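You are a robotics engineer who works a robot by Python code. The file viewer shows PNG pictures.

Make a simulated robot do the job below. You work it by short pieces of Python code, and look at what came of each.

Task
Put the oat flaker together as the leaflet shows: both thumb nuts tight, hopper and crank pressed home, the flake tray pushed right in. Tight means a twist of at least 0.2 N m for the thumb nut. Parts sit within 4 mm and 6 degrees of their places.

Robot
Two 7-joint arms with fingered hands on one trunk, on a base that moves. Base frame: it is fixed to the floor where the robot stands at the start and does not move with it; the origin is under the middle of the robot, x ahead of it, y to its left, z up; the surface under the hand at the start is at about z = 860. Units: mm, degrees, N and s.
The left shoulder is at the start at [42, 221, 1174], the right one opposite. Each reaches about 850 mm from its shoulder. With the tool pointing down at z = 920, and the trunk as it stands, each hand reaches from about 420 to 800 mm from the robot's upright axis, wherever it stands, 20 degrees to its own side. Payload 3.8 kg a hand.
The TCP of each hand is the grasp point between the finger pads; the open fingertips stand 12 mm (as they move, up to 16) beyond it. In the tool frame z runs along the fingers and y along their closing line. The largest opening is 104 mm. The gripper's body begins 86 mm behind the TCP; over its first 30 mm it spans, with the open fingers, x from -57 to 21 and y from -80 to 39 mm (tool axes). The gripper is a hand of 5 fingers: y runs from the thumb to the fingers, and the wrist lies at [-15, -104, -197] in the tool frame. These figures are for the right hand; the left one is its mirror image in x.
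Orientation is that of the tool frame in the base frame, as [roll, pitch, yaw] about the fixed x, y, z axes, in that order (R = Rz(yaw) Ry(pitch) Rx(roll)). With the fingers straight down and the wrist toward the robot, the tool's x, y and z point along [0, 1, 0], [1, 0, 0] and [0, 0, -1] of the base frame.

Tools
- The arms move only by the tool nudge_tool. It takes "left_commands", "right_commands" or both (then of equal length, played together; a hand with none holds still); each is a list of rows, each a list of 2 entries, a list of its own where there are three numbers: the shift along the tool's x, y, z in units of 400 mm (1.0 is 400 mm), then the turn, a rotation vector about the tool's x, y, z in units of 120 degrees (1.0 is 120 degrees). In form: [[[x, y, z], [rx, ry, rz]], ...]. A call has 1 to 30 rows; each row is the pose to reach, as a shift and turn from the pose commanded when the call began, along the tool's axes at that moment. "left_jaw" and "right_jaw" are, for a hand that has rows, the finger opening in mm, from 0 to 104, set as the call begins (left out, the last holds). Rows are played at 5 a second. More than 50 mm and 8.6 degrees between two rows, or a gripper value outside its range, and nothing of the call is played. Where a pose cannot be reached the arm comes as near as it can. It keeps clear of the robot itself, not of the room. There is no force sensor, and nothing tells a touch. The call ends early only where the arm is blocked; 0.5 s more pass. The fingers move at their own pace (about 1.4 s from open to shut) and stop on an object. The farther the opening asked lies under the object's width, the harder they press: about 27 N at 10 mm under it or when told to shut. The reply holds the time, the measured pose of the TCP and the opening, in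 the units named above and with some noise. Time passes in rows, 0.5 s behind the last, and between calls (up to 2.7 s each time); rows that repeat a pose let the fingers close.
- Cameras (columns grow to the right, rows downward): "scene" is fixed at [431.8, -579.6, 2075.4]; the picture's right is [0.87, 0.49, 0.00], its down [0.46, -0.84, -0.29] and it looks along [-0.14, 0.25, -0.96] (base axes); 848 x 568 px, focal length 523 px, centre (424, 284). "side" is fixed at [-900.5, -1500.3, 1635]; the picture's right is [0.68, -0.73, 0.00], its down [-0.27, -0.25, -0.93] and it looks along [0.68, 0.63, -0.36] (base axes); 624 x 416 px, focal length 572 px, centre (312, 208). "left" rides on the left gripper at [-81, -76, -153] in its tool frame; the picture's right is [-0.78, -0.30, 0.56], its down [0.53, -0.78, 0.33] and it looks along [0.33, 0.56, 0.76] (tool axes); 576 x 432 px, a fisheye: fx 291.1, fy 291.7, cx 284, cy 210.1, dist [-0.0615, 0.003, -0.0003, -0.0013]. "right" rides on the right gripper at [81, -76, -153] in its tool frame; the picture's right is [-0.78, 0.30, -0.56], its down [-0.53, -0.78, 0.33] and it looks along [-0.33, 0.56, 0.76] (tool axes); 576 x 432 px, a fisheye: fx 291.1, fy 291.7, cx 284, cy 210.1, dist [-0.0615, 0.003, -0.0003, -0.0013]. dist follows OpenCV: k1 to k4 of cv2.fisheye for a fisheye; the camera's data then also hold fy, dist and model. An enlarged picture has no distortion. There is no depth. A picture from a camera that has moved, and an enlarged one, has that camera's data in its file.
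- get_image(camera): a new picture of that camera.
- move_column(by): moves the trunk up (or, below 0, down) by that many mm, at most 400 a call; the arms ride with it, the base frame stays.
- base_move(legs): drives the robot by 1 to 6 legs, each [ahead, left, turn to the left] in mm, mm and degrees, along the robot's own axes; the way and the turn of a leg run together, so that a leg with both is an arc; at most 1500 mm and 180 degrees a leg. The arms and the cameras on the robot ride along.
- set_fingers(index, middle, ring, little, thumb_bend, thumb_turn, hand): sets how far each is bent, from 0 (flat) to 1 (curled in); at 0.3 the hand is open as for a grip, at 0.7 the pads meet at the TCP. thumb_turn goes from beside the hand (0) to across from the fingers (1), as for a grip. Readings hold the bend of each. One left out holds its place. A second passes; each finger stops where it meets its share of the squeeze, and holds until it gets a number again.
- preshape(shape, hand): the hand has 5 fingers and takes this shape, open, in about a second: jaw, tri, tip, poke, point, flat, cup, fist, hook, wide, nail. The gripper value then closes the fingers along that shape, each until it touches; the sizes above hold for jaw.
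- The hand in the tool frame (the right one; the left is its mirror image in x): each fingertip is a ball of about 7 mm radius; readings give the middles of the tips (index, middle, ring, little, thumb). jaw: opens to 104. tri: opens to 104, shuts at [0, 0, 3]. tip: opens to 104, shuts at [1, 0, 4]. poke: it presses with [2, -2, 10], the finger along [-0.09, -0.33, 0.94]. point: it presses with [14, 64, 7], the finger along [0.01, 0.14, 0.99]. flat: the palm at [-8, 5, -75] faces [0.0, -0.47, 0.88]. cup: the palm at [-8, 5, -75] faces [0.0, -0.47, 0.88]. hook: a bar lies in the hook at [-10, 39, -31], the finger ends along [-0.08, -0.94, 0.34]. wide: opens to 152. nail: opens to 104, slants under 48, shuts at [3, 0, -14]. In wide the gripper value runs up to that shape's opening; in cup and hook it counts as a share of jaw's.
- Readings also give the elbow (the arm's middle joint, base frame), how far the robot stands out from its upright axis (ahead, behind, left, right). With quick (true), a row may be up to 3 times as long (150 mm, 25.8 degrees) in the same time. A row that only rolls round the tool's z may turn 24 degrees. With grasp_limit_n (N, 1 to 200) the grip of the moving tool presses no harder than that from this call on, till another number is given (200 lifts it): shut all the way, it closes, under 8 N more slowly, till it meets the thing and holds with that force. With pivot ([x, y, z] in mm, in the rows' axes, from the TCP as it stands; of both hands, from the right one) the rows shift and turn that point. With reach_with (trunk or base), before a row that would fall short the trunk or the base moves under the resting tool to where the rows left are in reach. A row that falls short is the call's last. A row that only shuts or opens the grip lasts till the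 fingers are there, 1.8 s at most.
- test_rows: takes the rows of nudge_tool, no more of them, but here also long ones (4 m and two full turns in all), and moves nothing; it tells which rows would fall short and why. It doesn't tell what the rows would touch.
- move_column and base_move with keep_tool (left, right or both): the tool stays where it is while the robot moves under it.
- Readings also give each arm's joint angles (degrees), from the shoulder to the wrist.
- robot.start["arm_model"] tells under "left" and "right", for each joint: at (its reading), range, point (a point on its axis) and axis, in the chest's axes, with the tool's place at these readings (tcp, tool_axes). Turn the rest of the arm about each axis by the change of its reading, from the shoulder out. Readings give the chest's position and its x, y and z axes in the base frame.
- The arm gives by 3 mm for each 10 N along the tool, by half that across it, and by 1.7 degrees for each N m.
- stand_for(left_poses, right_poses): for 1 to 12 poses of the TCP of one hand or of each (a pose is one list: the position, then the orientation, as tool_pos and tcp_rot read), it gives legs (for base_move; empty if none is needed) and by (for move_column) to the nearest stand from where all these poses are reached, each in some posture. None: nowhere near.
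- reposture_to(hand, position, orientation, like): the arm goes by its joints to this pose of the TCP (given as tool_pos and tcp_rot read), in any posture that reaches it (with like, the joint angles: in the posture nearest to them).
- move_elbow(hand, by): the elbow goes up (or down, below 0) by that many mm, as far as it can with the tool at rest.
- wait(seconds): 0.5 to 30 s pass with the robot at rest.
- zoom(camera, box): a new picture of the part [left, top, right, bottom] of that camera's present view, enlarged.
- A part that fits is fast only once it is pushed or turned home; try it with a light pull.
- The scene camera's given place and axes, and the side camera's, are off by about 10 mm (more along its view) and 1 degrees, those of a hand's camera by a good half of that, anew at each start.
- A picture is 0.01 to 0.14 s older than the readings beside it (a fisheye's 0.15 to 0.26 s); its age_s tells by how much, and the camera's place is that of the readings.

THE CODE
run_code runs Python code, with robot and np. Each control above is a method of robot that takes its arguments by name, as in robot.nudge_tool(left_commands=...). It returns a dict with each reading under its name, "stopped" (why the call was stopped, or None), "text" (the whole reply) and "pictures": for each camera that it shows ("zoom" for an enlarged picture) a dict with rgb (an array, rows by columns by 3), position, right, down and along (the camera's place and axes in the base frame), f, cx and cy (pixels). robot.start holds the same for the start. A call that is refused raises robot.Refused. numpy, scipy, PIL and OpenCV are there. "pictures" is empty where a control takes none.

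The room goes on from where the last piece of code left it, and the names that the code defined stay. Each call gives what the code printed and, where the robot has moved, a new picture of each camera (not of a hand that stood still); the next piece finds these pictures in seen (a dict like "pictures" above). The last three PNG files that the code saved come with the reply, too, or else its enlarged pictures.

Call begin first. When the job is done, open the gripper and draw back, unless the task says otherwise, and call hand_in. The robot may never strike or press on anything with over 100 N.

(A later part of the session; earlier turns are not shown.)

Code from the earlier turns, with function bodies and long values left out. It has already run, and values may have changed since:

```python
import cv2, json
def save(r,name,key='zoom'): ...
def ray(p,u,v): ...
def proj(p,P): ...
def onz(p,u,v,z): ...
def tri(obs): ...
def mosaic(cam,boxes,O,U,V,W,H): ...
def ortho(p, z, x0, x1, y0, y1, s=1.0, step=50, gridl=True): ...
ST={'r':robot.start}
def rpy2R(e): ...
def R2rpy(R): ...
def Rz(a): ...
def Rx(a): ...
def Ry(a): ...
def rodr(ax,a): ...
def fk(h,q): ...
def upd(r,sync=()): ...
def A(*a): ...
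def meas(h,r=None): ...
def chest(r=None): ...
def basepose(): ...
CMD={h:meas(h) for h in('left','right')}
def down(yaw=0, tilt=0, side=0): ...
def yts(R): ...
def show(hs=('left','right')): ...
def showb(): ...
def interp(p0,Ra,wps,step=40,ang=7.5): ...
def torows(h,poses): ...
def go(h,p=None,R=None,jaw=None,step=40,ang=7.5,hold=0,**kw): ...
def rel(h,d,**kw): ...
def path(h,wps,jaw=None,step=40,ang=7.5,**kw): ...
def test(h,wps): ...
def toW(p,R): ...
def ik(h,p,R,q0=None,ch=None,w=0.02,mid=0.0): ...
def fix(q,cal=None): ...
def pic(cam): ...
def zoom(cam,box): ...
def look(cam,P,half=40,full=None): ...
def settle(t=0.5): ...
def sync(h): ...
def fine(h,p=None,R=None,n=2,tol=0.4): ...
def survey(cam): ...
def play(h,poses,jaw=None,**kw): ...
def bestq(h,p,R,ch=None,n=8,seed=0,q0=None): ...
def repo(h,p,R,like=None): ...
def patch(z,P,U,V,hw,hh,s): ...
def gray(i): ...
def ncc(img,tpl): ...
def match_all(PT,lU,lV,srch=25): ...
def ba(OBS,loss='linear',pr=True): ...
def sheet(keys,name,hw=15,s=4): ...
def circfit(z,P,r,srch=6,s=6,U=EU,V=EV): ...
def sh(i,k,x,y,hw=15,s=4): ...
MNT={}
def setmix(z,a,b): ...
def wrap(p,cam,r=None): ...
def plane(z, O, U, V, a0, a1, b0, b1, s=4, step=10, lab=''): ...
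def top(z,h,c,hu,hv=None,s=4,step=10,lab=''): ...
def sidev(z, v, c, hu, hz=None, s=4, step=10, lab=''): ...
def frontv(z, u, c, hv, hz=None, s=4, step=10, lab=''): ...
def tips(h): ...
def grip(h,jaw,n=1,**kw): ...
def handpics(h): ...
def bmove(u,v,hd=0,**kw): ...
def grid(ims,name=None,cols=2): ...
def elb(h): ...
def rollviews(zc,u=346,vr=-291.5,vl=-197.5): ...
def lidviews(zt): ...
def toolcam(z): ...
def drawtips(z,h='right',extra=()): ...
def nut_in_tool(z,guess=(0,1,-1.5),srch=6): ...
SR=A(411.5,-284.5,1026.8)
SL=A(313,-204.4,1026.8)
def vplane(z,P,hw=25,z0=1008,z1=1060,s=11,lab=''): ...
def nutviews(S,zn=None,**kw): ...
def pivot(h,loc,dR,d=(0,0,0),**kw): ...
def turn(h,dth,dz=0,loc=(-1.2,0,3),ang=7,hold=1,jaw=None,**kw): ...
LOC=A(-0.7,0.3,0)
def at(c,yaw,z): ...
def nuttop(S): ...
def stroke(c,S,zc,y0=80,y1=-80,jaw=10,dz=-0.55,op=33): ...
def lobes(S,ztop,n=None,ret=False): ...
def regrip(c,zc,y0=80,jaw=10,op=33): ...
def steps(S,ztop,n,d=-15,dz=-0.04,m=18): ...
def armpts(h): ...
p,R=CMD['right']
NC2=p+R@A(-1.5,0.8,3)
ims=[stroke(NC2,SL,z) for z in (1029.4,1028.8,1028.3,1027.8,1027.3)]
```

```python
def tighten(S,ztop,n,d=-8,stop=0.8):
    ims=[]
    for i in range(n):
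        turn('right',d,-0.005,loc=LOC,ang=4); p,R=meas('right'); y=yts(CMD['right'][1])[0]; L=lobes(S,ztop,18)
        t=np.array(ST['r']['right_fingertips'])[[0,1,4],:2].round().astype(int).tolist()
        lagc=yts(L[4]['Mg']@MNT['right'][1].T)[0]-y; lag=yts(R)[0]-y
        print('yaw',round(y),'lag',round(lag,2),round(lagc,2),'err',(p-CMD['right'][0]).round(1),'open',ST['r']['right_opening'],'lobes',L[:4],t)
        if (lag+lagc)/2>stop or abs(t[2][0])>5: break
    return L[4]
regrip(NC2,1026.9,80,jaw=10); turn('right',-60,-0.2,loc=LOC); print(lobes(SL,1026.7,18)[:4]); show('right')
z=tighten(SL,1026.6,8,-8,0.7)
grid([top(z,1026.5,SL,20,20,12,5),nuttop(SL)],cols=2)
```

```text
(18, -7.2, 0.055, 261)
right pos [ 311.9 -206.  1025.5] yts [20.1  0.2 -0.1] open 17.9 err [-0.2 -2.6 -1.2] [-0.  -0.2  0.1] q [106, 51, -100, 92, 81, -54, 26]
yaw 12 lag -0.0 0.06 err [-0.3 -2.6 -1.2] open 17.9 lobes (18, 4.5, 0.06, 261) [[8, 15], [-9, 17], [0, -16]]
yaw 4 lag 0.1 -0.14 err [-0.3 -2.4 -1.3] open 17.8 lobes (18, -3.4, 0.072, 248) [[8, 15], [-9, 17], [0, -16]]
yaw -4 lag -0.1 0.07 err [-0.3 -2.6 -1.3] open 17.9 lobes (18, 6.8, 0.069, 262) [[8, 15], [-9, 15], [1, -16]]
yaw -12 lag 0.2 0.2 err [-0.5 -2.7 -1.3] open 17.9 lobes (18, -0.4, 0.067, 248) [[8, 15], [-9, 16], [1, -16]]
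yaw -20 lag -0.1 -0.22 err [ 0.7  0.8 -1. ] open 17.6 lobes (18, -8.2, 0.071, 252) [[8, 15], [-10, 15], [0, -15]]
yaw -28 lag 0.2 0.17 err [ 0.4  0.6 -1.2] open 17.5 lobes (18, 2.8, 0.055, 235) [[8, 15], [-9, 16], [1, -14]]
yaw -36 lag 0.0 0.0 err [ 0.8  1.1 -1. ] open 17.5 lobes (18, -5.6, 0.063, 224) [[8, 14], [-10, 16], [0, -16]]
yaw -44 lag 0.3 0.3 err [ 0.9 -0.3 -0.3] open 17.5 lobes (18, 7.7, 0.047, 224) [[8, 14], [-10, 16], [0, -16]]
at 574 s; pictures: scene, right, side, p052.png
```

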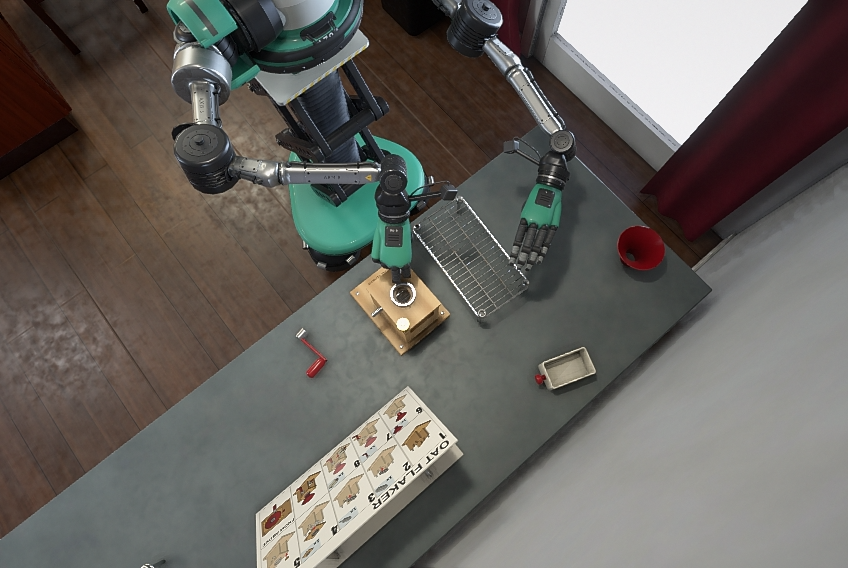

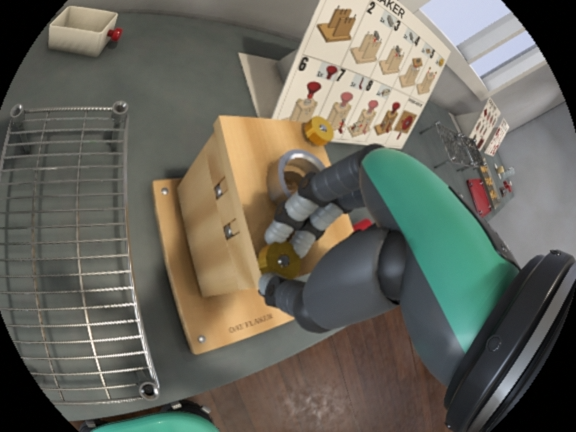

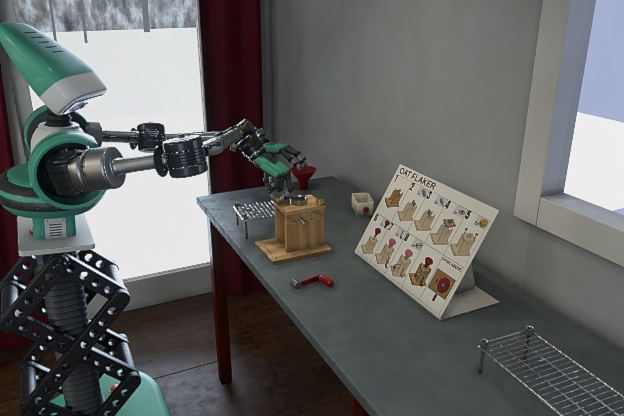

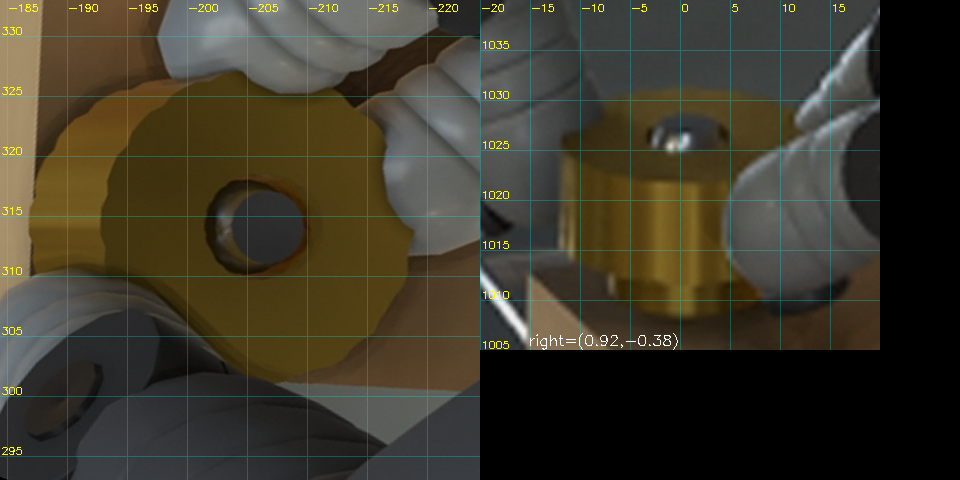

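```python
z=tighten(SL,1026.5,4,-8,0.75)
regrip(NC2,1026.6,60,jaw=8); print(lobes(SL,1026.4,18)[:4]); show('right')
z=tighten(SL,1026.4,10,-6,0.78)
grid([top(z,1026.4,SL,20,20,12,5),nuttop(SL)],cols=2)
```

```text
yaw -52 lag 0.3 0.36 err [ 1.1 -0.2 -0.3] open 17.5 lobes (18, 0.8, 0.06, 230) [[8, 14], [-10, 16], [-1, -16]]
yaw -60 lag 0.3 0.24 err [ 1.5 -0.3 -0.1] open 17.5 lobes (18, -5.3, 0.05, 226) [[8, 14], [-10, 16], [-1, -16]]
yaw -68 lag 0.1 0.04 err [ 1.9 -0.3 -0.1] open 17.6 lobes (18, -10.0, 0.052, 236) [[8, 14], [-10, 16], [-2, -16]]
yaw -76 lag 0.2 0.21 err [ 0.5  0.4 -1. ] open 17.6 lobes (18, 1.3, 0.034, 255) [[8, 14], [-9, 16], [-2, -16]]
(18, 4.9, 0.05, 245)
right pos [ 311.5 -205.6 1025.3] yts [60.1  0.2  0.2] open 18.8 err [-0.5 -1.8 -1.3] [0.3 0.1 0.1] q [95, 47, -85, 74, 110, -64, -36]
yaw 54 lag 0.1 0.03 err [-0.4 -1.5 -1.3] open 18.2 lobes (18, 3.2, 0.053, 208) [[8, 15], [-10, 14], [-2, -16]]
yaw 48 lag 0.3 0.29 err [-0.4 -1.  -1.7] open 17.3 lobes (18, 3.8, 0.039, 229) [[8, 15], [-10, 14], [-4, -16]]
yaw 42 lag 0.4 0.31 err [ 1.3 -0.7 -0.6] open 16.5 lobes (18, 0.4, 0.042, 238) [[8, 14], [-8, 15], [-3, -16]]
yaw 36 lag 0.5 0.46 err [ 1.3 -0.9 -0.5] open 16.6 lobes (18, -3.6, 0.04, 231) [[8, 14], [-8, 15], [-3, -16]]
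yaw 30 lag 0.6 0.57 err [ 0.6 -2.9 -0.1] open 17.2 lobes (18, 9.4, 0.05, 246) [[8, 14], [-8, 15], [-2, -15]]
yaw 24 lag 0.5 0.47 err [ 3.9  2.1 -1.4] open 14.7 lobes (18, -7.3, 0.027, 186) [[7, 10], [-10, 10], [13, 6]]
at 590 s; pictures: scene, right, side, p053.png
```

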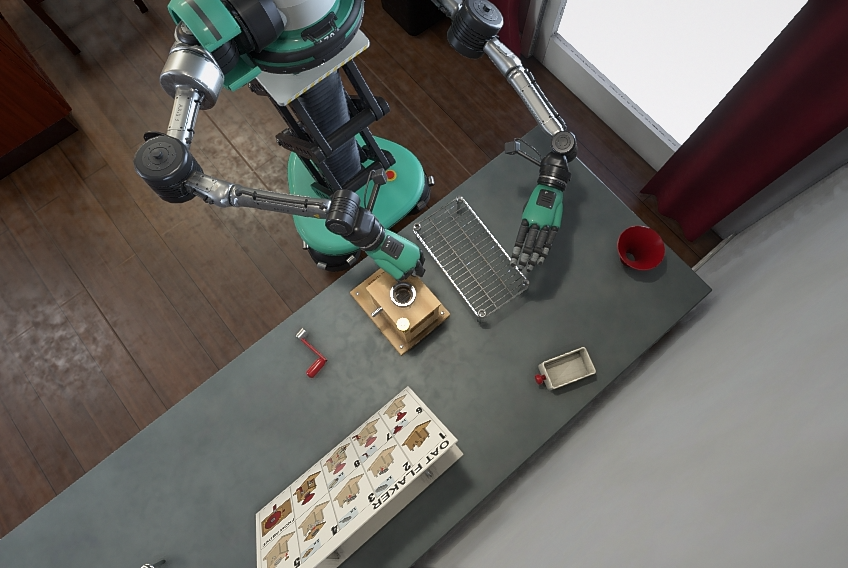

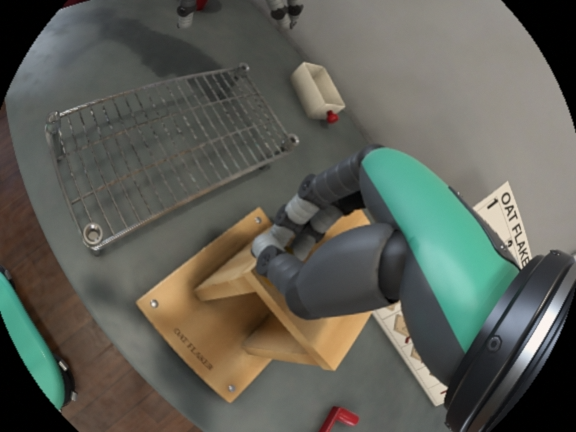

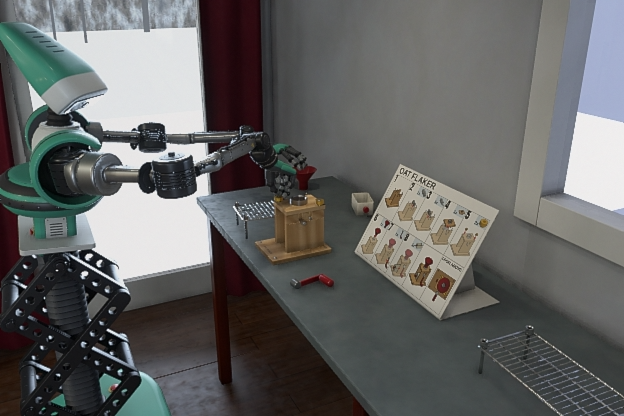

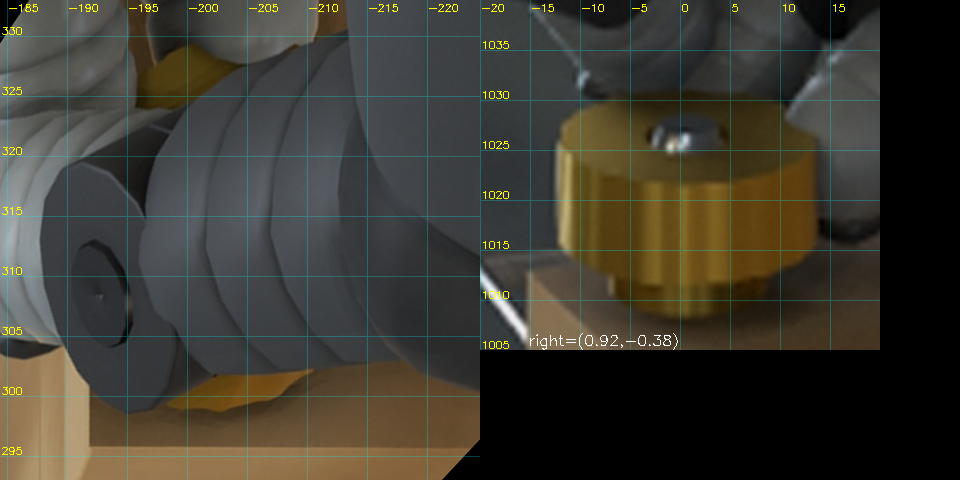

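```python
rel('right',(0,0,20),step=6,jaw=34,hold=3); tips('right')
LOC=A(0.8,0.3,0)
go('right',*at(NC2,45,1046),hold=1); print('free',lobes(SL,1026.3,18)[:4])
go('right',*at(NC2,45,1026.6),step=6,hold=1); show('right')
z=look('right',SL,30); print(circfit(toolcam(z),A(0,1,-1),12.8,6,U=A(1,0,0),V=A(0,1,0)))
grip('right',8,2); tips('right'); show('right'); print(lobes(SL,1026.3,18)[:4])
z=tighten(SL,1026.3,8,-5,0.85)
grid([top(z,1026.3,SL,20,20,12,5),nuttop(SL)],cols=2)
```

```text
right tri open 32.5 bend [0.56, 0.56, 0.95, 0.96, 0.58, 1.0] tips [[9.2, 23.5, 3.9], [-8.3, 25.0, 4.0], [-24.6, -7.5, -55.0], [-36.3, -8.1, -61.7], [0.3, -26.2, 3.3]]
free (18, 7.8, 0.058, 318)
right pos [ 313.9 -207.  1025.7] yts [45.2 -0.2  0. ] open 32.5 err [ 0.9 -2.4 -0.9] [-0.1  0.1  0.2] q [97, 50, -88, 82, 99, -58, -14]
(array([ 2.33, -0.17, -1.  ]), np.float64(8.415785150193303))
right tri open 16.4 bend [0.63, 0.65, 1.0, 1.0, 0.63, 1.0] tips [[7.6, 16.1, 3.8], [-8.1, 13.3, 2.8], [-24.8, -6.8, -62.4], [-36.5, -7.6, -68.4], [-0.6, -16.2, 2.7]]
right pos [ 314.7 -207.8 1025.4] yts [45.1 -0.2  0. ] open 16.4 err [ 1.6 -3.2 -1.2] [-0.1  0.1  0.1] q [97, 50, -88, 82, 99, -58, -14]
(18, 4.7, 0.051, 264)
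yaw 40 lag 0.1 0.23 err [ 1.4 -1.7 -1.9] open 15.6 lobes (18, 4.7, 0.065, 240) [[9, 16], [-9, 14], [-2, -16]]
yaw 35 lag 0.1 0.03 err [ 1.2 -1.9 -2.1] open 15.7 lobes (18, 3.7, 0.056, 282) [[10, 15], [-9, 14], [-3, -16]]
yaw 30 lag 0.4 0.27 err [ 1.1 -1.8 -1.8] open 15.0 lobes (18, 3.4, 0.048, 293) [[9, 16], [-9, 15], [-3, -16]]
yaw 25 lag 0.4 0.45 err [ 1.3 -2.3 -2. ] open 15.4 lobes (18, 2.0, 0.046, 289) [[9, 16], [-9, 16], [-3, -15]]
yaw 20 lag 0.4 0.49 err [ 1.3 -3.7 -0.8] open 14.5 lobes (18, 0.9, 0.038, 286) [[9, 15], [-9, 14], [-4, -16]]
yaw 15 lag 0.4 0.53 err [ 2.  -3.3 -1.2] open 14.8 lobes (18, 3.2, 0.037, 273) [[9, 15], [-9, 14], [-3, -15]]
yaw 10 lag 0.5 0.56 err [ 1.9 -3.3 -1. ] open 14.3 lobes (18, 2.1, 0.048, 262) [[9, 16], [-9, 12], [-3, -15]]
yaw 5 lag 0.1 -0.08 err [-0.2 -7.2 -1.1] open 14.3 lobes (18, -0.0, 0.052, 289) [[9, 16], [-9, 10], [0, -14]]
at 603 s; pictures: scene, right, left, side, p054.png
```

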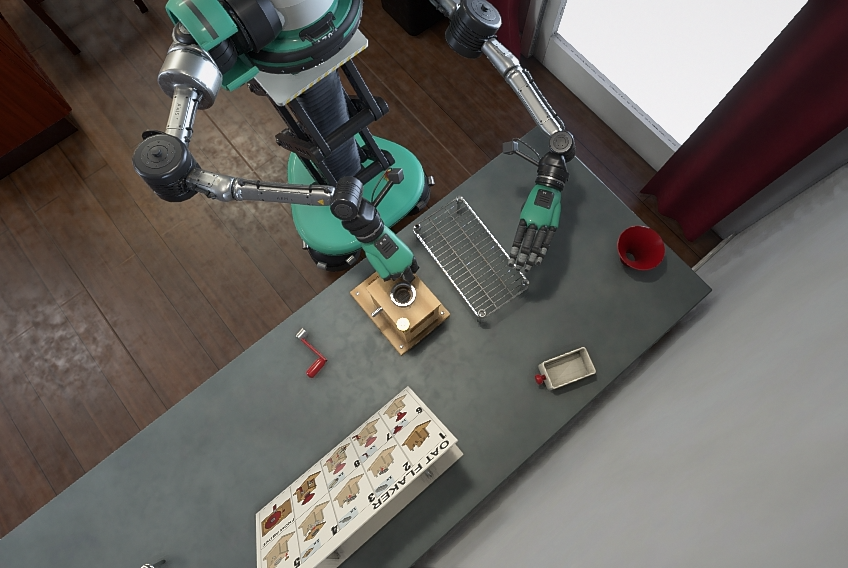

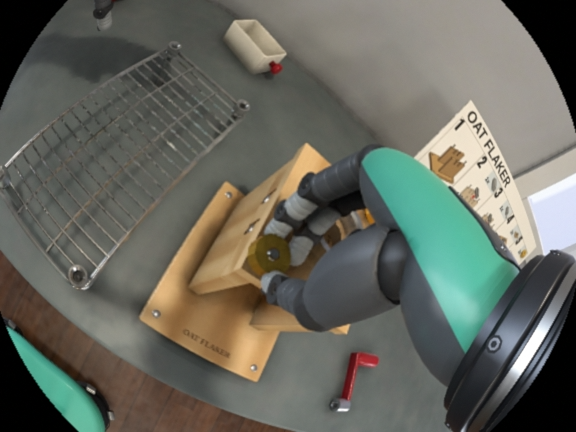

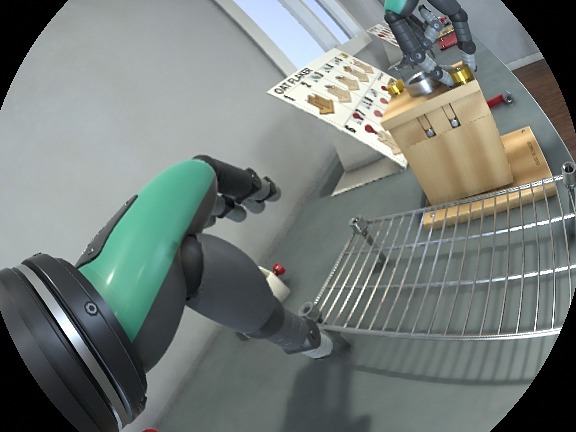

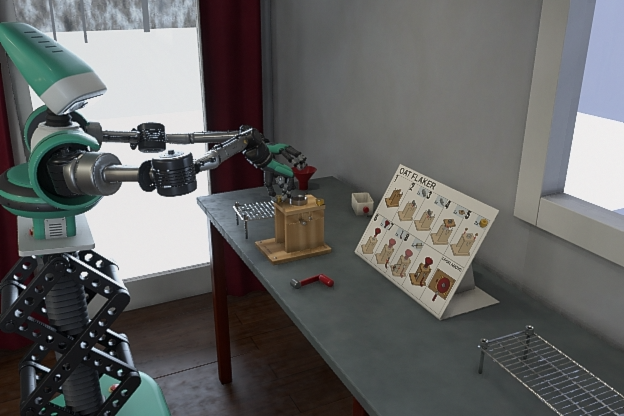

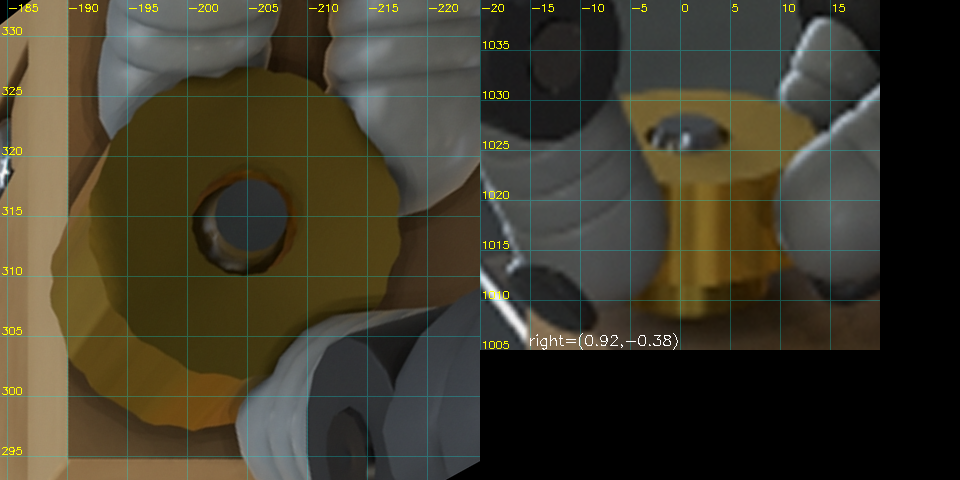

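```python
def center_grip(c,S,yaw,zc,jaw=0,want=(0.0,0.8)):
    rel('right',(0,0,20),step=6,jaw=34,hold=3)
    go('right',*at(c,yaw,zc+20),hold=1); L=lobes(S,1026.3,18); print('free',L[:4])
    go('right',*at(c,yaw,zc),step=6,hold=1)
    for i in range(2):
        z=look('right',S,30); Q,s=circfit(toolcam(z),A(0,1,-1),12.8,6,s=8,U=A(1,0,0),V=A(0,1,0)); d=Q-A(*want,-1); print('nut in tool',Q)
        if np.linalg.norm(d)<0.5: break
        rel('right',CMD['right'][1]@d,hold=1)
    show('right'); grip('right',jaw,2); tips('right'); show('right'); print(lobes(S,1026.3,18)[:4])
LOC=A(-0.3,0.3,0)
center_grip(NC2,SL,45,1026.4)
z=tighten(SL,1026.3,8,-5,0.9)
grid([top(z,1026.3,SL,20,20,12,5),nuttop(SL)],cols=2)
```

```text
free (18, 0.5, 0.077, 332)
nut in tool [ 1.5  -0.62 -1.  ]
nut in tool [ 0.5   1.75 -1.  ]
right pos [ 312.8 -204.8 1025.2] yts [45.1  0.1 -0.1] open 35.6 err [ 2.2 -2.  -1.2] [ 0.  -0.1  0.1] q [97, 50, -89, 83, 99, -57, -14]
right tri open 17.7 bend [0.65, 0.63, 0.98, 0.99, 0.63, 1.0] tips [[9.1, 13.2, 4.5], [-10.7, 16.0, 4.5], [-24.8, -6.5, -58.5], [-36.0, -7.2, -65.1], [0.3, -15.8, 2.0]]
right pos [ 312.7 -204.4 1025. ] yts [45.1  0.1 -0. ] open 17.7 err [ 2.2 -1.6 -1.4] [ 0.1 -0.1  0.1] q [97, 50, -89, 83, 99, -57, -14]
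(18, -0.9, 0.05, 306)
yaw 40 lag 0.4 0.16 err [ 1.1 -0.8 -0.9] open 16.6 lobes (18, 0.6, 0.053, 268) [[9, 14], [-9, 16], [-1, -16]]
yaw 35 lag 0.2 0.19 err [ 0.8 -0.8 -0.9] open 15.1 lobes (18, 0.9, 0.049, 235) [[10, 12], [-11, 15], [-4, -17]]
yaw 30 lag 0.3 0.32 err [ 0.6 -0.8 -2. ] open 14.4 lobes (18, -0.6, 0.059, 238) [[9, 12], [-11, 16], [-4, -16]]
yaw 25 lag 0.6 0.52 err [ 0.6 -0.6 -2.1] open 14.4 lobes (18, -1.2, 0.061, 240) [[10, 11], [-11, 16], [-4, -16]]
yaw 20 lag 0.3 0.3 err [4.7 1.7 0.4] open 8.8 lobes (18, 3.4, 0.03, 153) [[9, 8], [-6, 12], [14, 2]]
at 615 s; pictures: scene, right, side, p055.png
```

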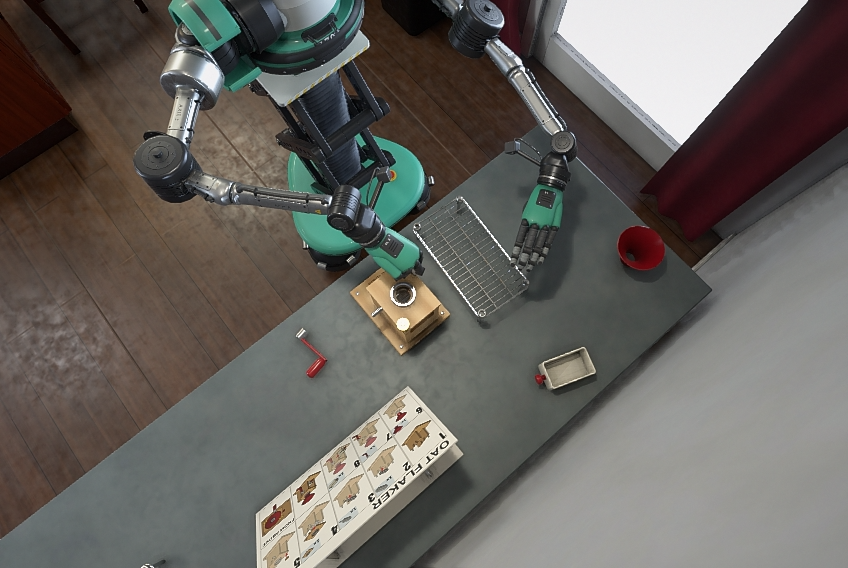

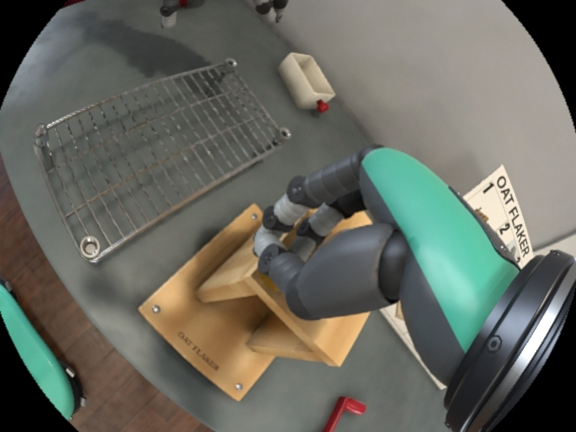

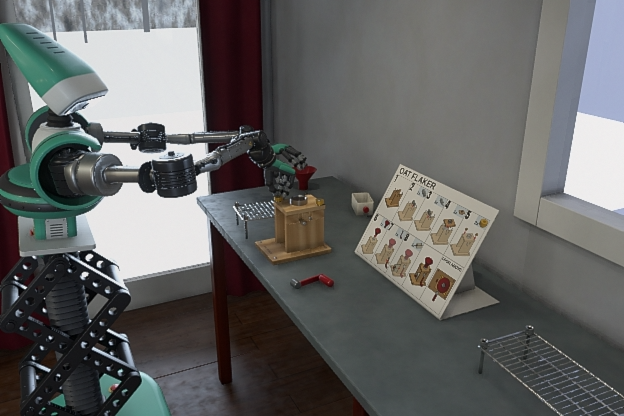

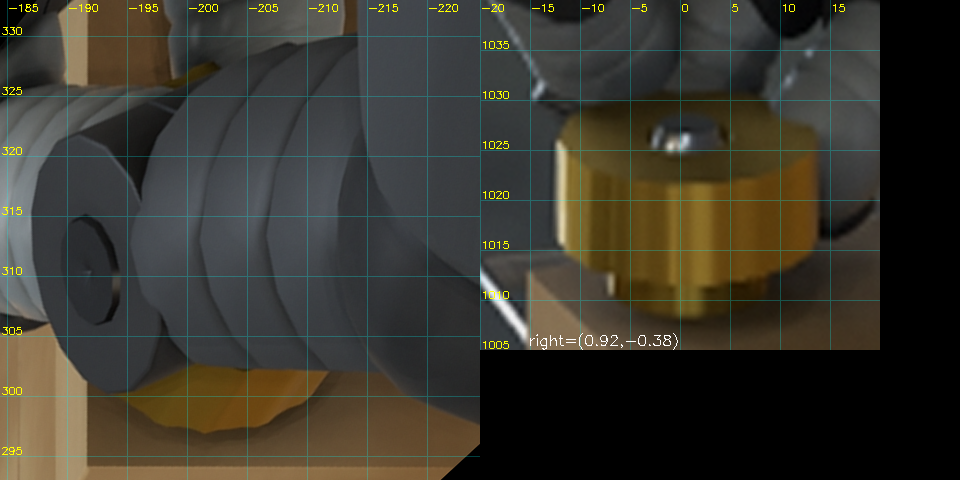

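```python
LOC=A(-0.7,0.3,0)
center_grip(NC2,SL,50,1025.6,jaw=8,want=(-0.3,0.5))
rel('right',CMD['right'][1]@A(0,2.0,0),hold=1); tips('right'); show('right')
LOC=A(-0.3,-1.5,0)
z=tighten(SL,1026.3,9,-5,0.9)
grid([top(z,1026.3,SL,20,20,12,5),nuttop(SL)],cols=2)
```

```text
free (18, -1.5, 0.049, 318)
nut in tool [-0.62  1.75 -1.  ]
nut in tool [-0.62  1.75 -1.  ]
right pos [ 314.9 -202.8 1025.2] yts [50.  -0.   0.1] open 35.3 err [ 0.8 -0.6 -0.4] [ 0.1  0.1 -0. ] q [96, 49, -88, 79, 103, -59, -22]
right tri open 18.2 bend [0.65, 0.66, 1.0, 1.0, 0.62, 1.0] tips [[9.3, 14.9, 2.4], [-8.6, 14.0, 2.7], [-24.7, -6.7, -62.8], [-36.2, -6.4, -67.6], [0.1, -17.7, 2.1]]
right pos [ 314.9 -207.2 1024.2] yts [50.  -0.1  0.2] open 18.2 err [ 0.8 -5.  -1.4] [0.1 0.2 0. ] q [96, 49, -88, 79, 103, -59, -22]
(18, -3.2, 0.046, 247)
right tri open 17.2 bend [0.66, 0.67, 1.0, 1.0, 0.62, 1.0] tips [[9.1, 14.5, 2.5], [-10.8, 13.2, 2.0], [-25.4, -3.4, -65.4], [-36.9, -6.4, -70.8], [0.1, -17.7, 2.1]]
right pos [ 315.1 -206.6 1024.3] yts [49.9 -0.1  0.2] open 17.2 err [-0.3 -6.  -1.3] [ 0.1  0.2 -0.1] q [96, 48, -88, 79, 103, -59, -22]
yaw 45 lag 0.1 0.01 err [-1.2 -2.7 -0.4] open 16.5 lobes (18, -4.7, 0.072, 256) [[9, 13], [-10, 13], [-2, -18]]
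yaw 40 lag 0.0 -0.1 err [-1.5 -2.2 -0.5] open 16.6 lobes (18, -2.4, 0.054, 277) [[9, 13], [-10, 13], [-3, -18]]
yaw 35 lag 0.3 0.28 err [-2.  -1.8 -2. ] open 16.4 lobes (18, -3.1, 0.052, 272) [[9, 13], [-10, 14], [-3, -16]]
yaw 30 lag 0.2 0.15 err [-1.6 -4.8 -0.5] open 17.3 lobes (18, -2.6, 0.064, 249) [[7, 13], [-9, 11], [-3, -17]]
yaw 25 lag 0.2 0.28 err [-0.9 -6.2 -1.3] open 16.7 lobes (18, -2.6, 0.053, 269) [[8, 14], [-9, 13], [-3, -17]]
yaw 20 lag 0.3 0.25 err [-0.9 -6.5 -1.3] open 16.2 lobes (18, -5.1, 0.044, 272) [[8, 14], [-9, 13], [-3, -17]]
yaw 15 lag 0.3 0.34 err [-0.5 -7.4  0. ] open 16.0 lobes (18, -2.4, 0.031, 304) [[8, 15], [-8, 11], [-3, -17]]
yaw 10 lag 0.2 0.33 err [-0.7 -7.2  0. ] open 16.7 lobes (18, -2.3, 0.039, 291) [[8, 15], [-10, 10], [-3, -17]]
yaw 5 lag 0.2 0.15 err [ -2.1 -10.7  -1.4] open 16.6 lobes (18, -4.1, 0.042, 288) [[6, 15], [-10, 7], [-1, -16]]
at 631 s; pictures: scene, right, left, side, p056.png
```

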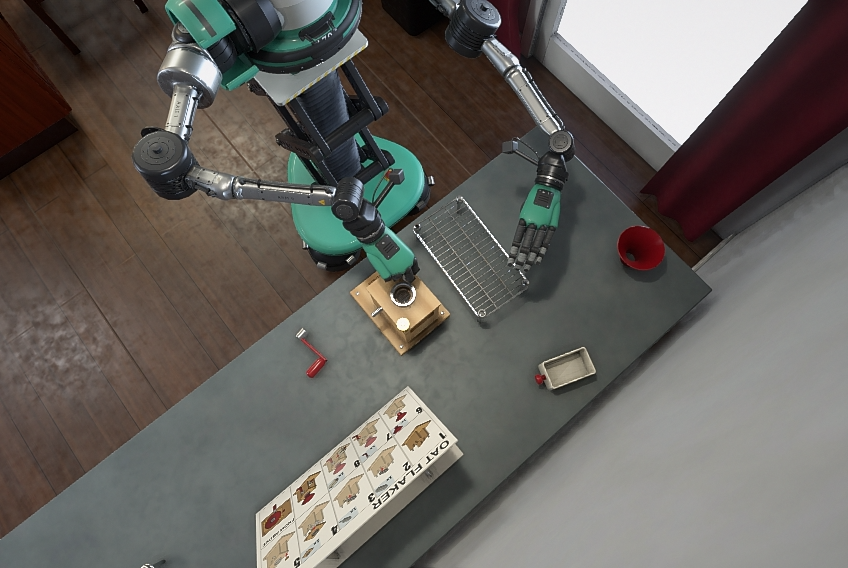

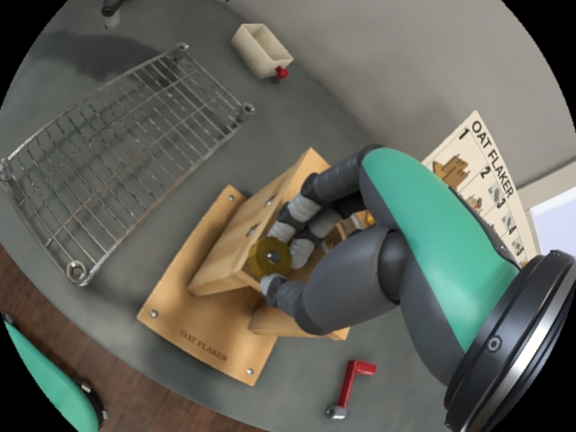

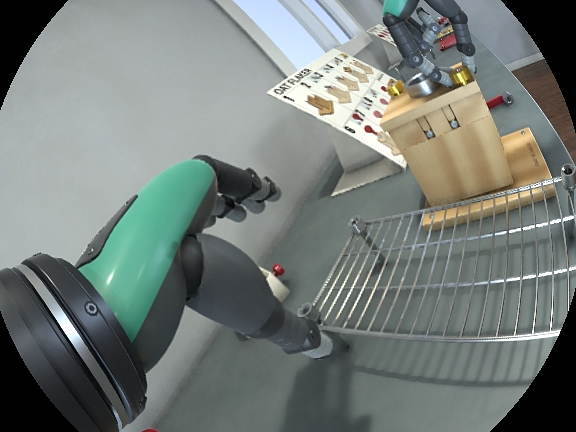

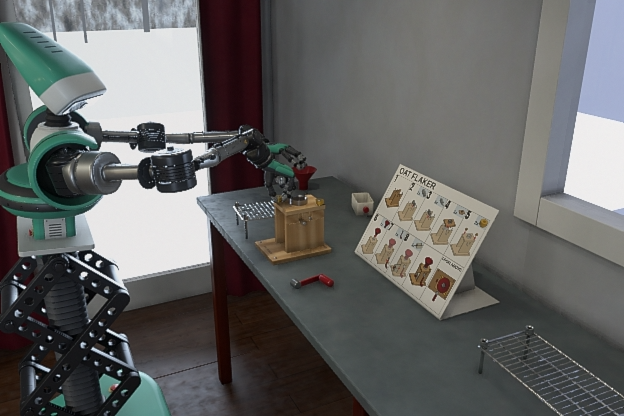

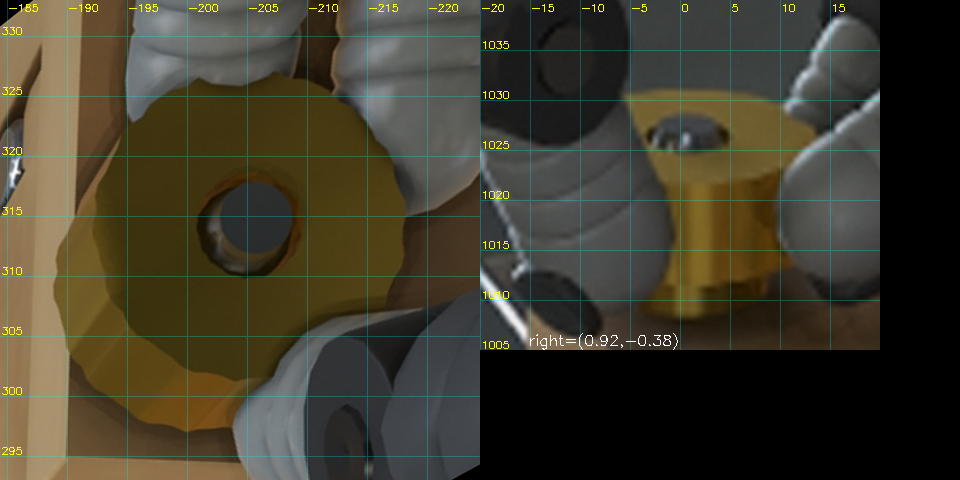

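```python
LOC=A(-0.7,0.3,0)
rel('right',(0,0,20),step=6,jaw=34,hold=3)
go('right',*at(NC2,75,1046),hold=1); print('free',lobes(SL,1026.3,18)[:4])
go('right',*at(NC2,75,1026.6),step=6,hold=1); show('right')
z=look('right',SL,30); print(circfit(toolcam(z),A(0,1,-1),12.8,6,U=A(1,0,0),V=A(0,1,0)))
grip('right',6,3); tips('right'); show('right')
turn('right',-26,0,loc=LOC,ang=6.5,hold=0); tips('right'); show('right'); print(lobes(SL,1026.3,18)[:4])
z=tighten(SL,1026.3,3,-6,0.9)
rel('right',(0,0,20),step=6,jaw=34,hold=3); print('free',lobes(SL,1026.3,18)[:4])
```

```text
free (18, 2.2, 0.054, 327)
right pos [ 312.8 -206.3 1025.3] yts [74.9  0.2  0.2] open 34.4 err [ 0.9 -2.3 -1.3] [ 0.2  0.1 -0.1] q [94, 41, -84, 64, 117, -72, -56]
(array([ 0.5, -0.5, -1. ]), np.float64(8.29786400783738))
right tri open 14.8 bend [0.64, 0.65, 1.0, 1.0, 0.62, 1.0] tips [[9.1, 14.2, 4.3], [-9.9, 14.6, 3.9], [-25.4, -6.9, -63.3], [-36.4, -6.7, -69.4], [-0.9, -16.5, 1.4]]
right pos [ 312.9 -206.5 1025. ] yts [75.1  0.2  0. ] open 14.8 err [ 0.9 -2.5 -1.6] [ 0.2 -0.1  0.1] q [94, 41, -84, 64, 117, -72, -56]
right tri open 15.5 bend [0.68, 0.63, 1.0, 1.0, 0.62, 1.0] tips [[8.4, 12.0, 2.9], [-10.7, 15.9, 3.8], [-25.0, -3.3, -65.2], [-37.2, -4.9, -69.7], [0.0, -15.7, 1.9]]
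right pos [ 311.3 -202.3 1026.5] yts [49.1  0.2  0.2] open 15.5 err [-0.7  1.4 -0.1] [0.3 0.  0.1] q [97, 49, -88, 81, 103, -58, -20]
(18, -4.5, 0.06, 266)
yaw 43 lag -0.0 0.06 err [-0.8  1.7  0.1] open 15.1 lobes (18, -4.5, 0.058, 257) [[9, 11], [-9, 16], [-1, -16]]
yaw 37 lag 0.2 0.19 err [-0.7  1.3  0. ] open 15.0 lobes (18, -6.2, 0.047, 260) [[9, 11], [-10, 16], [-1, -17]]
yaw 31 lag 0.5 0.37 err [-0.2  0.7 -1.4] open 14.7 lobes (18, -2.7, 0.054, 251) [[9, 11], [-8, 17], [-3, -16]]
free (18, -1.9, 0.062, 323)
at 645 s; pictures: scene, right, side, 1412_zoom.png, 1415_zoom.png, 1418_zoom.png
```

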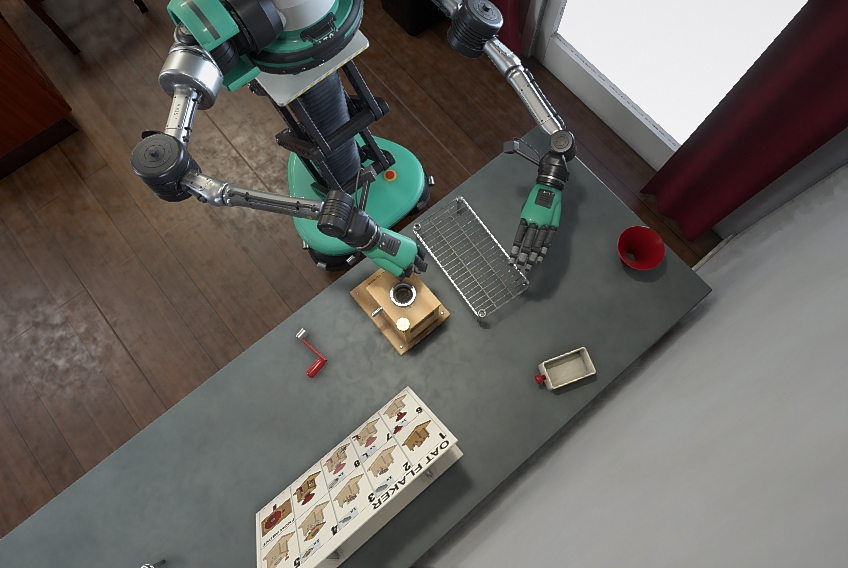

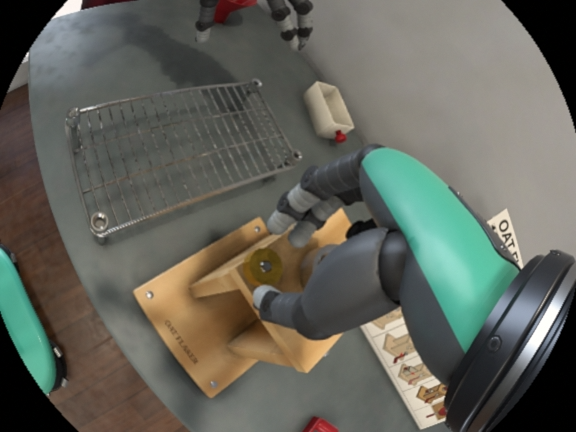

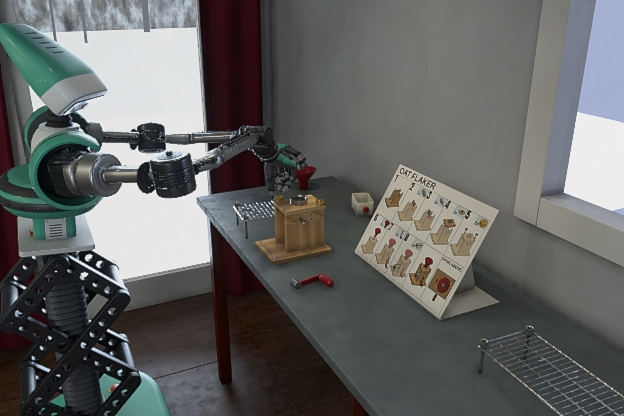

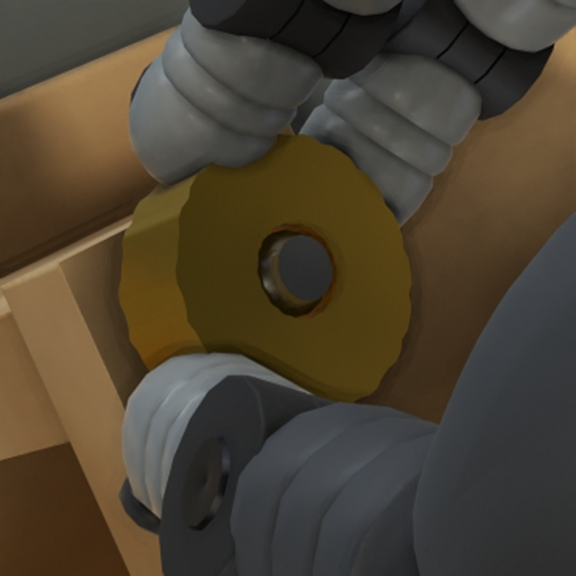

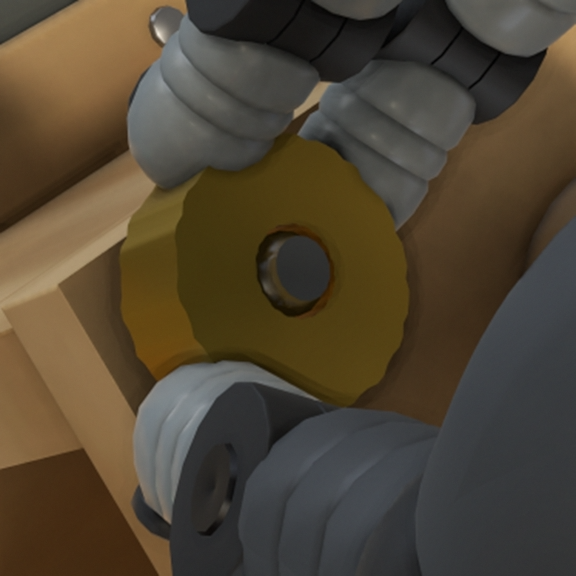

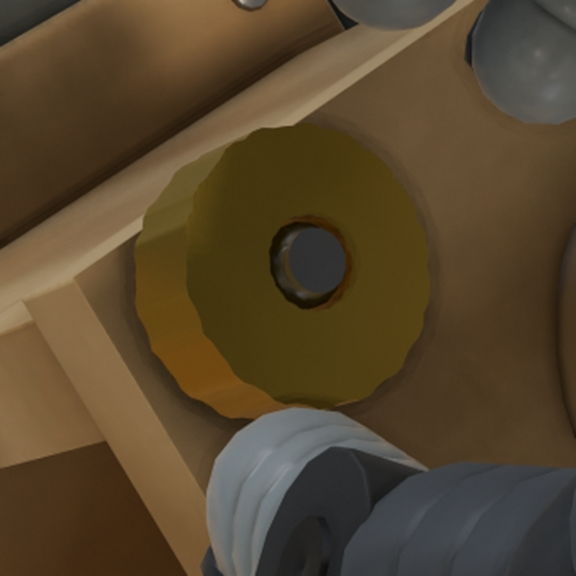

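```python
def handimg():
    p,R=CMD['right']; c=p+R@A(-12,-45,-140); z=look('scene',c,110); return z,c
def rot_between(a,b):
    (za,c),(zb,_)=a,b; p,R=CMD['right']; n=R@A(0,0.47,-0.88)
    U=R[:,0]; V=np.cross(n,U)
    ia=gray(patch(za,c,U,V,38,60,3)); ib=gray(patch(zb,c,U,V,38,60,3))
    W=np.eye(2,3,dtype=np.float32); cc,W=cv2.findTransformECC(ia,ib,W,cv2.MOTION_EUCLIDEAN,(3,200,1e-7))
    return round(float(np.degrees(np.arctan2(W[1,0],W[0,0]))),3),round(cc,4)
def springback(c,S,y0,n=3,d=-6,jaw=8,zc=1026.6):
    go('right',*at(c,y0,zc+20),jaw=34,hold=1); go('right',*at(c,y0,zc),step=6,hold=1); show('right')
    grip('right',jaw,3); print(lobes(S,1026.3,18)[:4])
    tighten(S,1026.3,n,d,1.2); a=handimg(); ya=yts(meas('right')[1])[0]
    grip('right',33,3); b=handimg(); yb=yts(meas('right')[1])[0]
    print('spring-back by readings',round(ya-yb,2),'by scene camera',rot_between(a,b)); show('right')
    # scale: a known 2 degree turn
    rel('right',(0,0,20),step=7,hold=1); a2=handimg(); y1=yts(meas('right')[1])[0]; turn('right',-3,0,loc=LOC); b2=handimg(); print('known -3 deg:',round(yts(meas('right')[1])[0]-y1,2),rot_between(a2,b2))
    return a,b
a,b=springback(NC2,SL,55)
grid([a[0],b[0]],cols=2)
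```

```text
right pos [ 311.4 -205.  1026.7] yts [55.  -0.   0.1] open 31.6 err [-0.6 -1.3  0.1] [ 0.1  0.1 -0. ] q [96, 48, -87, 77, 107, -61, -29]
(18, -4.4, 0.052, 193)
yaw 49 lag 0.3 0.17 err [-0.7 -1.8 -0.7] open 16.0 lobes (18, -5.1, 0.072, 239) [[10, 13], [-10, 17], [-1, -15]]
yaw 43 lag 0.3 0.26 err [-0.1 -2.  -0.6] open 15.9 lobes (18, -3.6, 0.048, 248) [[10, 13], [-9, 17], [-2, -16]]
yaw 37 lag 0.5 0.36 err [-0.6 -1.7 -0.6] open 15.9 lobes (18, -3.3, 0.046, 253) [[10, 13], [-10, 18], [-3, -15]]
spring-back by readings 0.4 by scene camera (-0.271, 0.9952)
right pos [ 312.  -205.1 1026.1] yts [37.1 -0.2  0.1] open 35.7 err [-0.  -1.6 -0.5] [-0.   0.2  0.1] q [102, 51, -94, 86, 95, -54, -2]
known -3 deg: -2.9 (-1.63, 0.9916)
at 655 s; pictures: scene, right, side, p057.png
```

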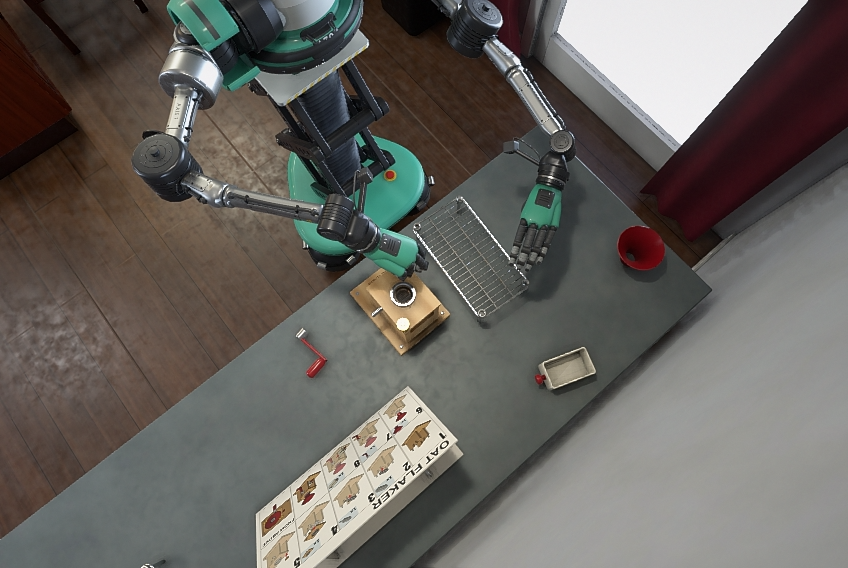

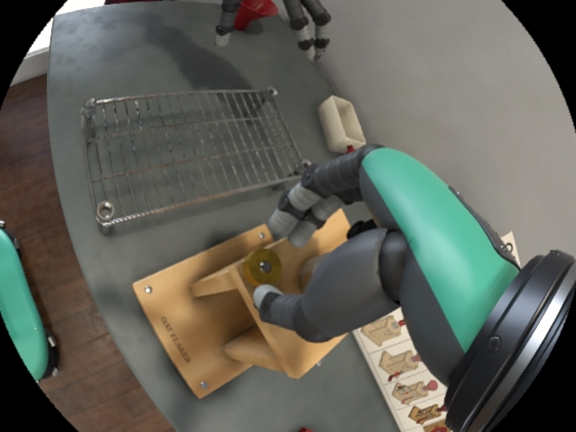

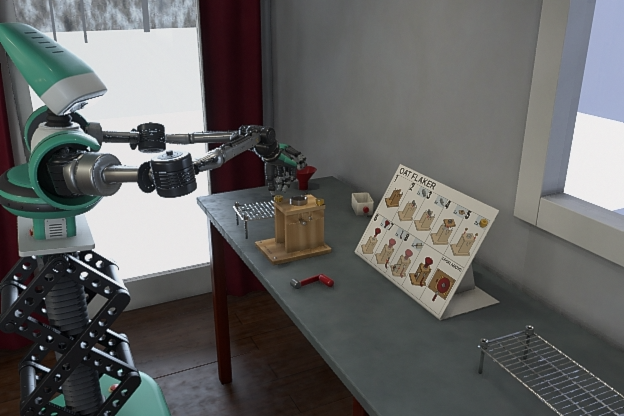

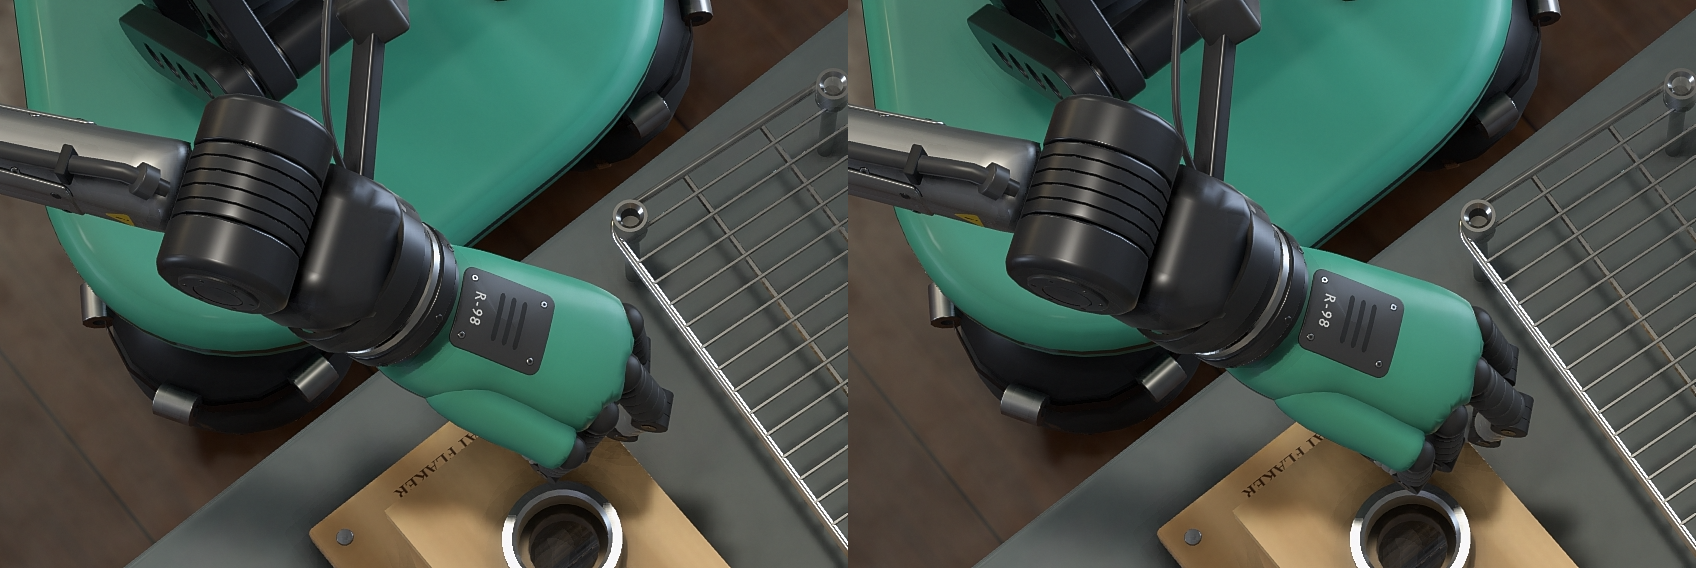

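```python
rel('right',(0,0,70),step=25)
path('left',[((262,150,1130),down(-40,25)),((140,230,1200),down(-10,15))])
bmove(-200,-100,0)
go('right',A(412.7,-284.6,1075),down(55),step=20,hold=1); go('right',A(412.7,-284.6,1046),down(55),step=10,hold=1); show('right')
p,R=meas('right'); NC=A(412.7,-284.6,0)-(p-CMD['right'][0])*0.6; print('free',lobes(SR,1026.3,18)[:4])
a,b=springback(NC,SR,55,zc=1026.0)
print('free',lobes(SR,1026.3,18)[:4])
rel('right',(0,0,70),step=25)
```

```text
base [-200.9  -99.8    0.6] chest [-202.2  -99.6 1198.7] trunk [-270.0, 186.0] t 661.5
right pos [ 413.  -284.7 1045.8] yts [54.9  0.1  0. ] open 35.7 err [ 0.3 -0.1 -0.2] [ 0.1 -0.1 -0.1] q [99, 46, -87, 74, 108, -63, -30]
free (18, -9.9, 0.062, 301)
right pos [ 414.  -284.4 1026.4] yts [54.9  0.1  0. ] open 35.7 err [ 2.2 -0.   0.4] [ 0.1 -0.1 -0.1] q [98, 47, -89, 75, 109, -60, -30]
(18, 7.3, 0.027, 166)
yaw 49 lag -0.1 -0.04 err [0.5 0.5 1.1] open 16.3 lobes (18, 7.1, 0.027, 172) [[8, 12], [-8, 15], [-1, -18]]
yaw 43 lag 0.2 0.13 err [0.1 1.8 1.4] open 16.0 lobes (18, 8.0, 0.026, 175) [[8, 11], [-10, 15], [-3, -18]]
yaw 37 lag 0.2 0.25 err [0.4 1.6 1.4] open 15.9 lobes (18, 8.0, 0.025, 154) [[8, 12], [-8, 16], [-2, -17]]
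spring-back by readings 0.1 by scene camera (-0.144, 0.9958)
right pos [ 414.1 -283.7 1026.5] yts [37.1  0.1 -0.1] open 35.6 err [2.2 0.4 0.5] [-0.  -0.1  0.1] q [101, 50, -94, 84, 96, -54, -3]
known -3 deg: -3.1 (-2.237, 0.9797)
free (18, 7.4, 0.042, 181)
at 675 s; pictures: scene, right, left, side, 1475_zoom.png, 1478_zoom.png, 1480_zoom.png
```

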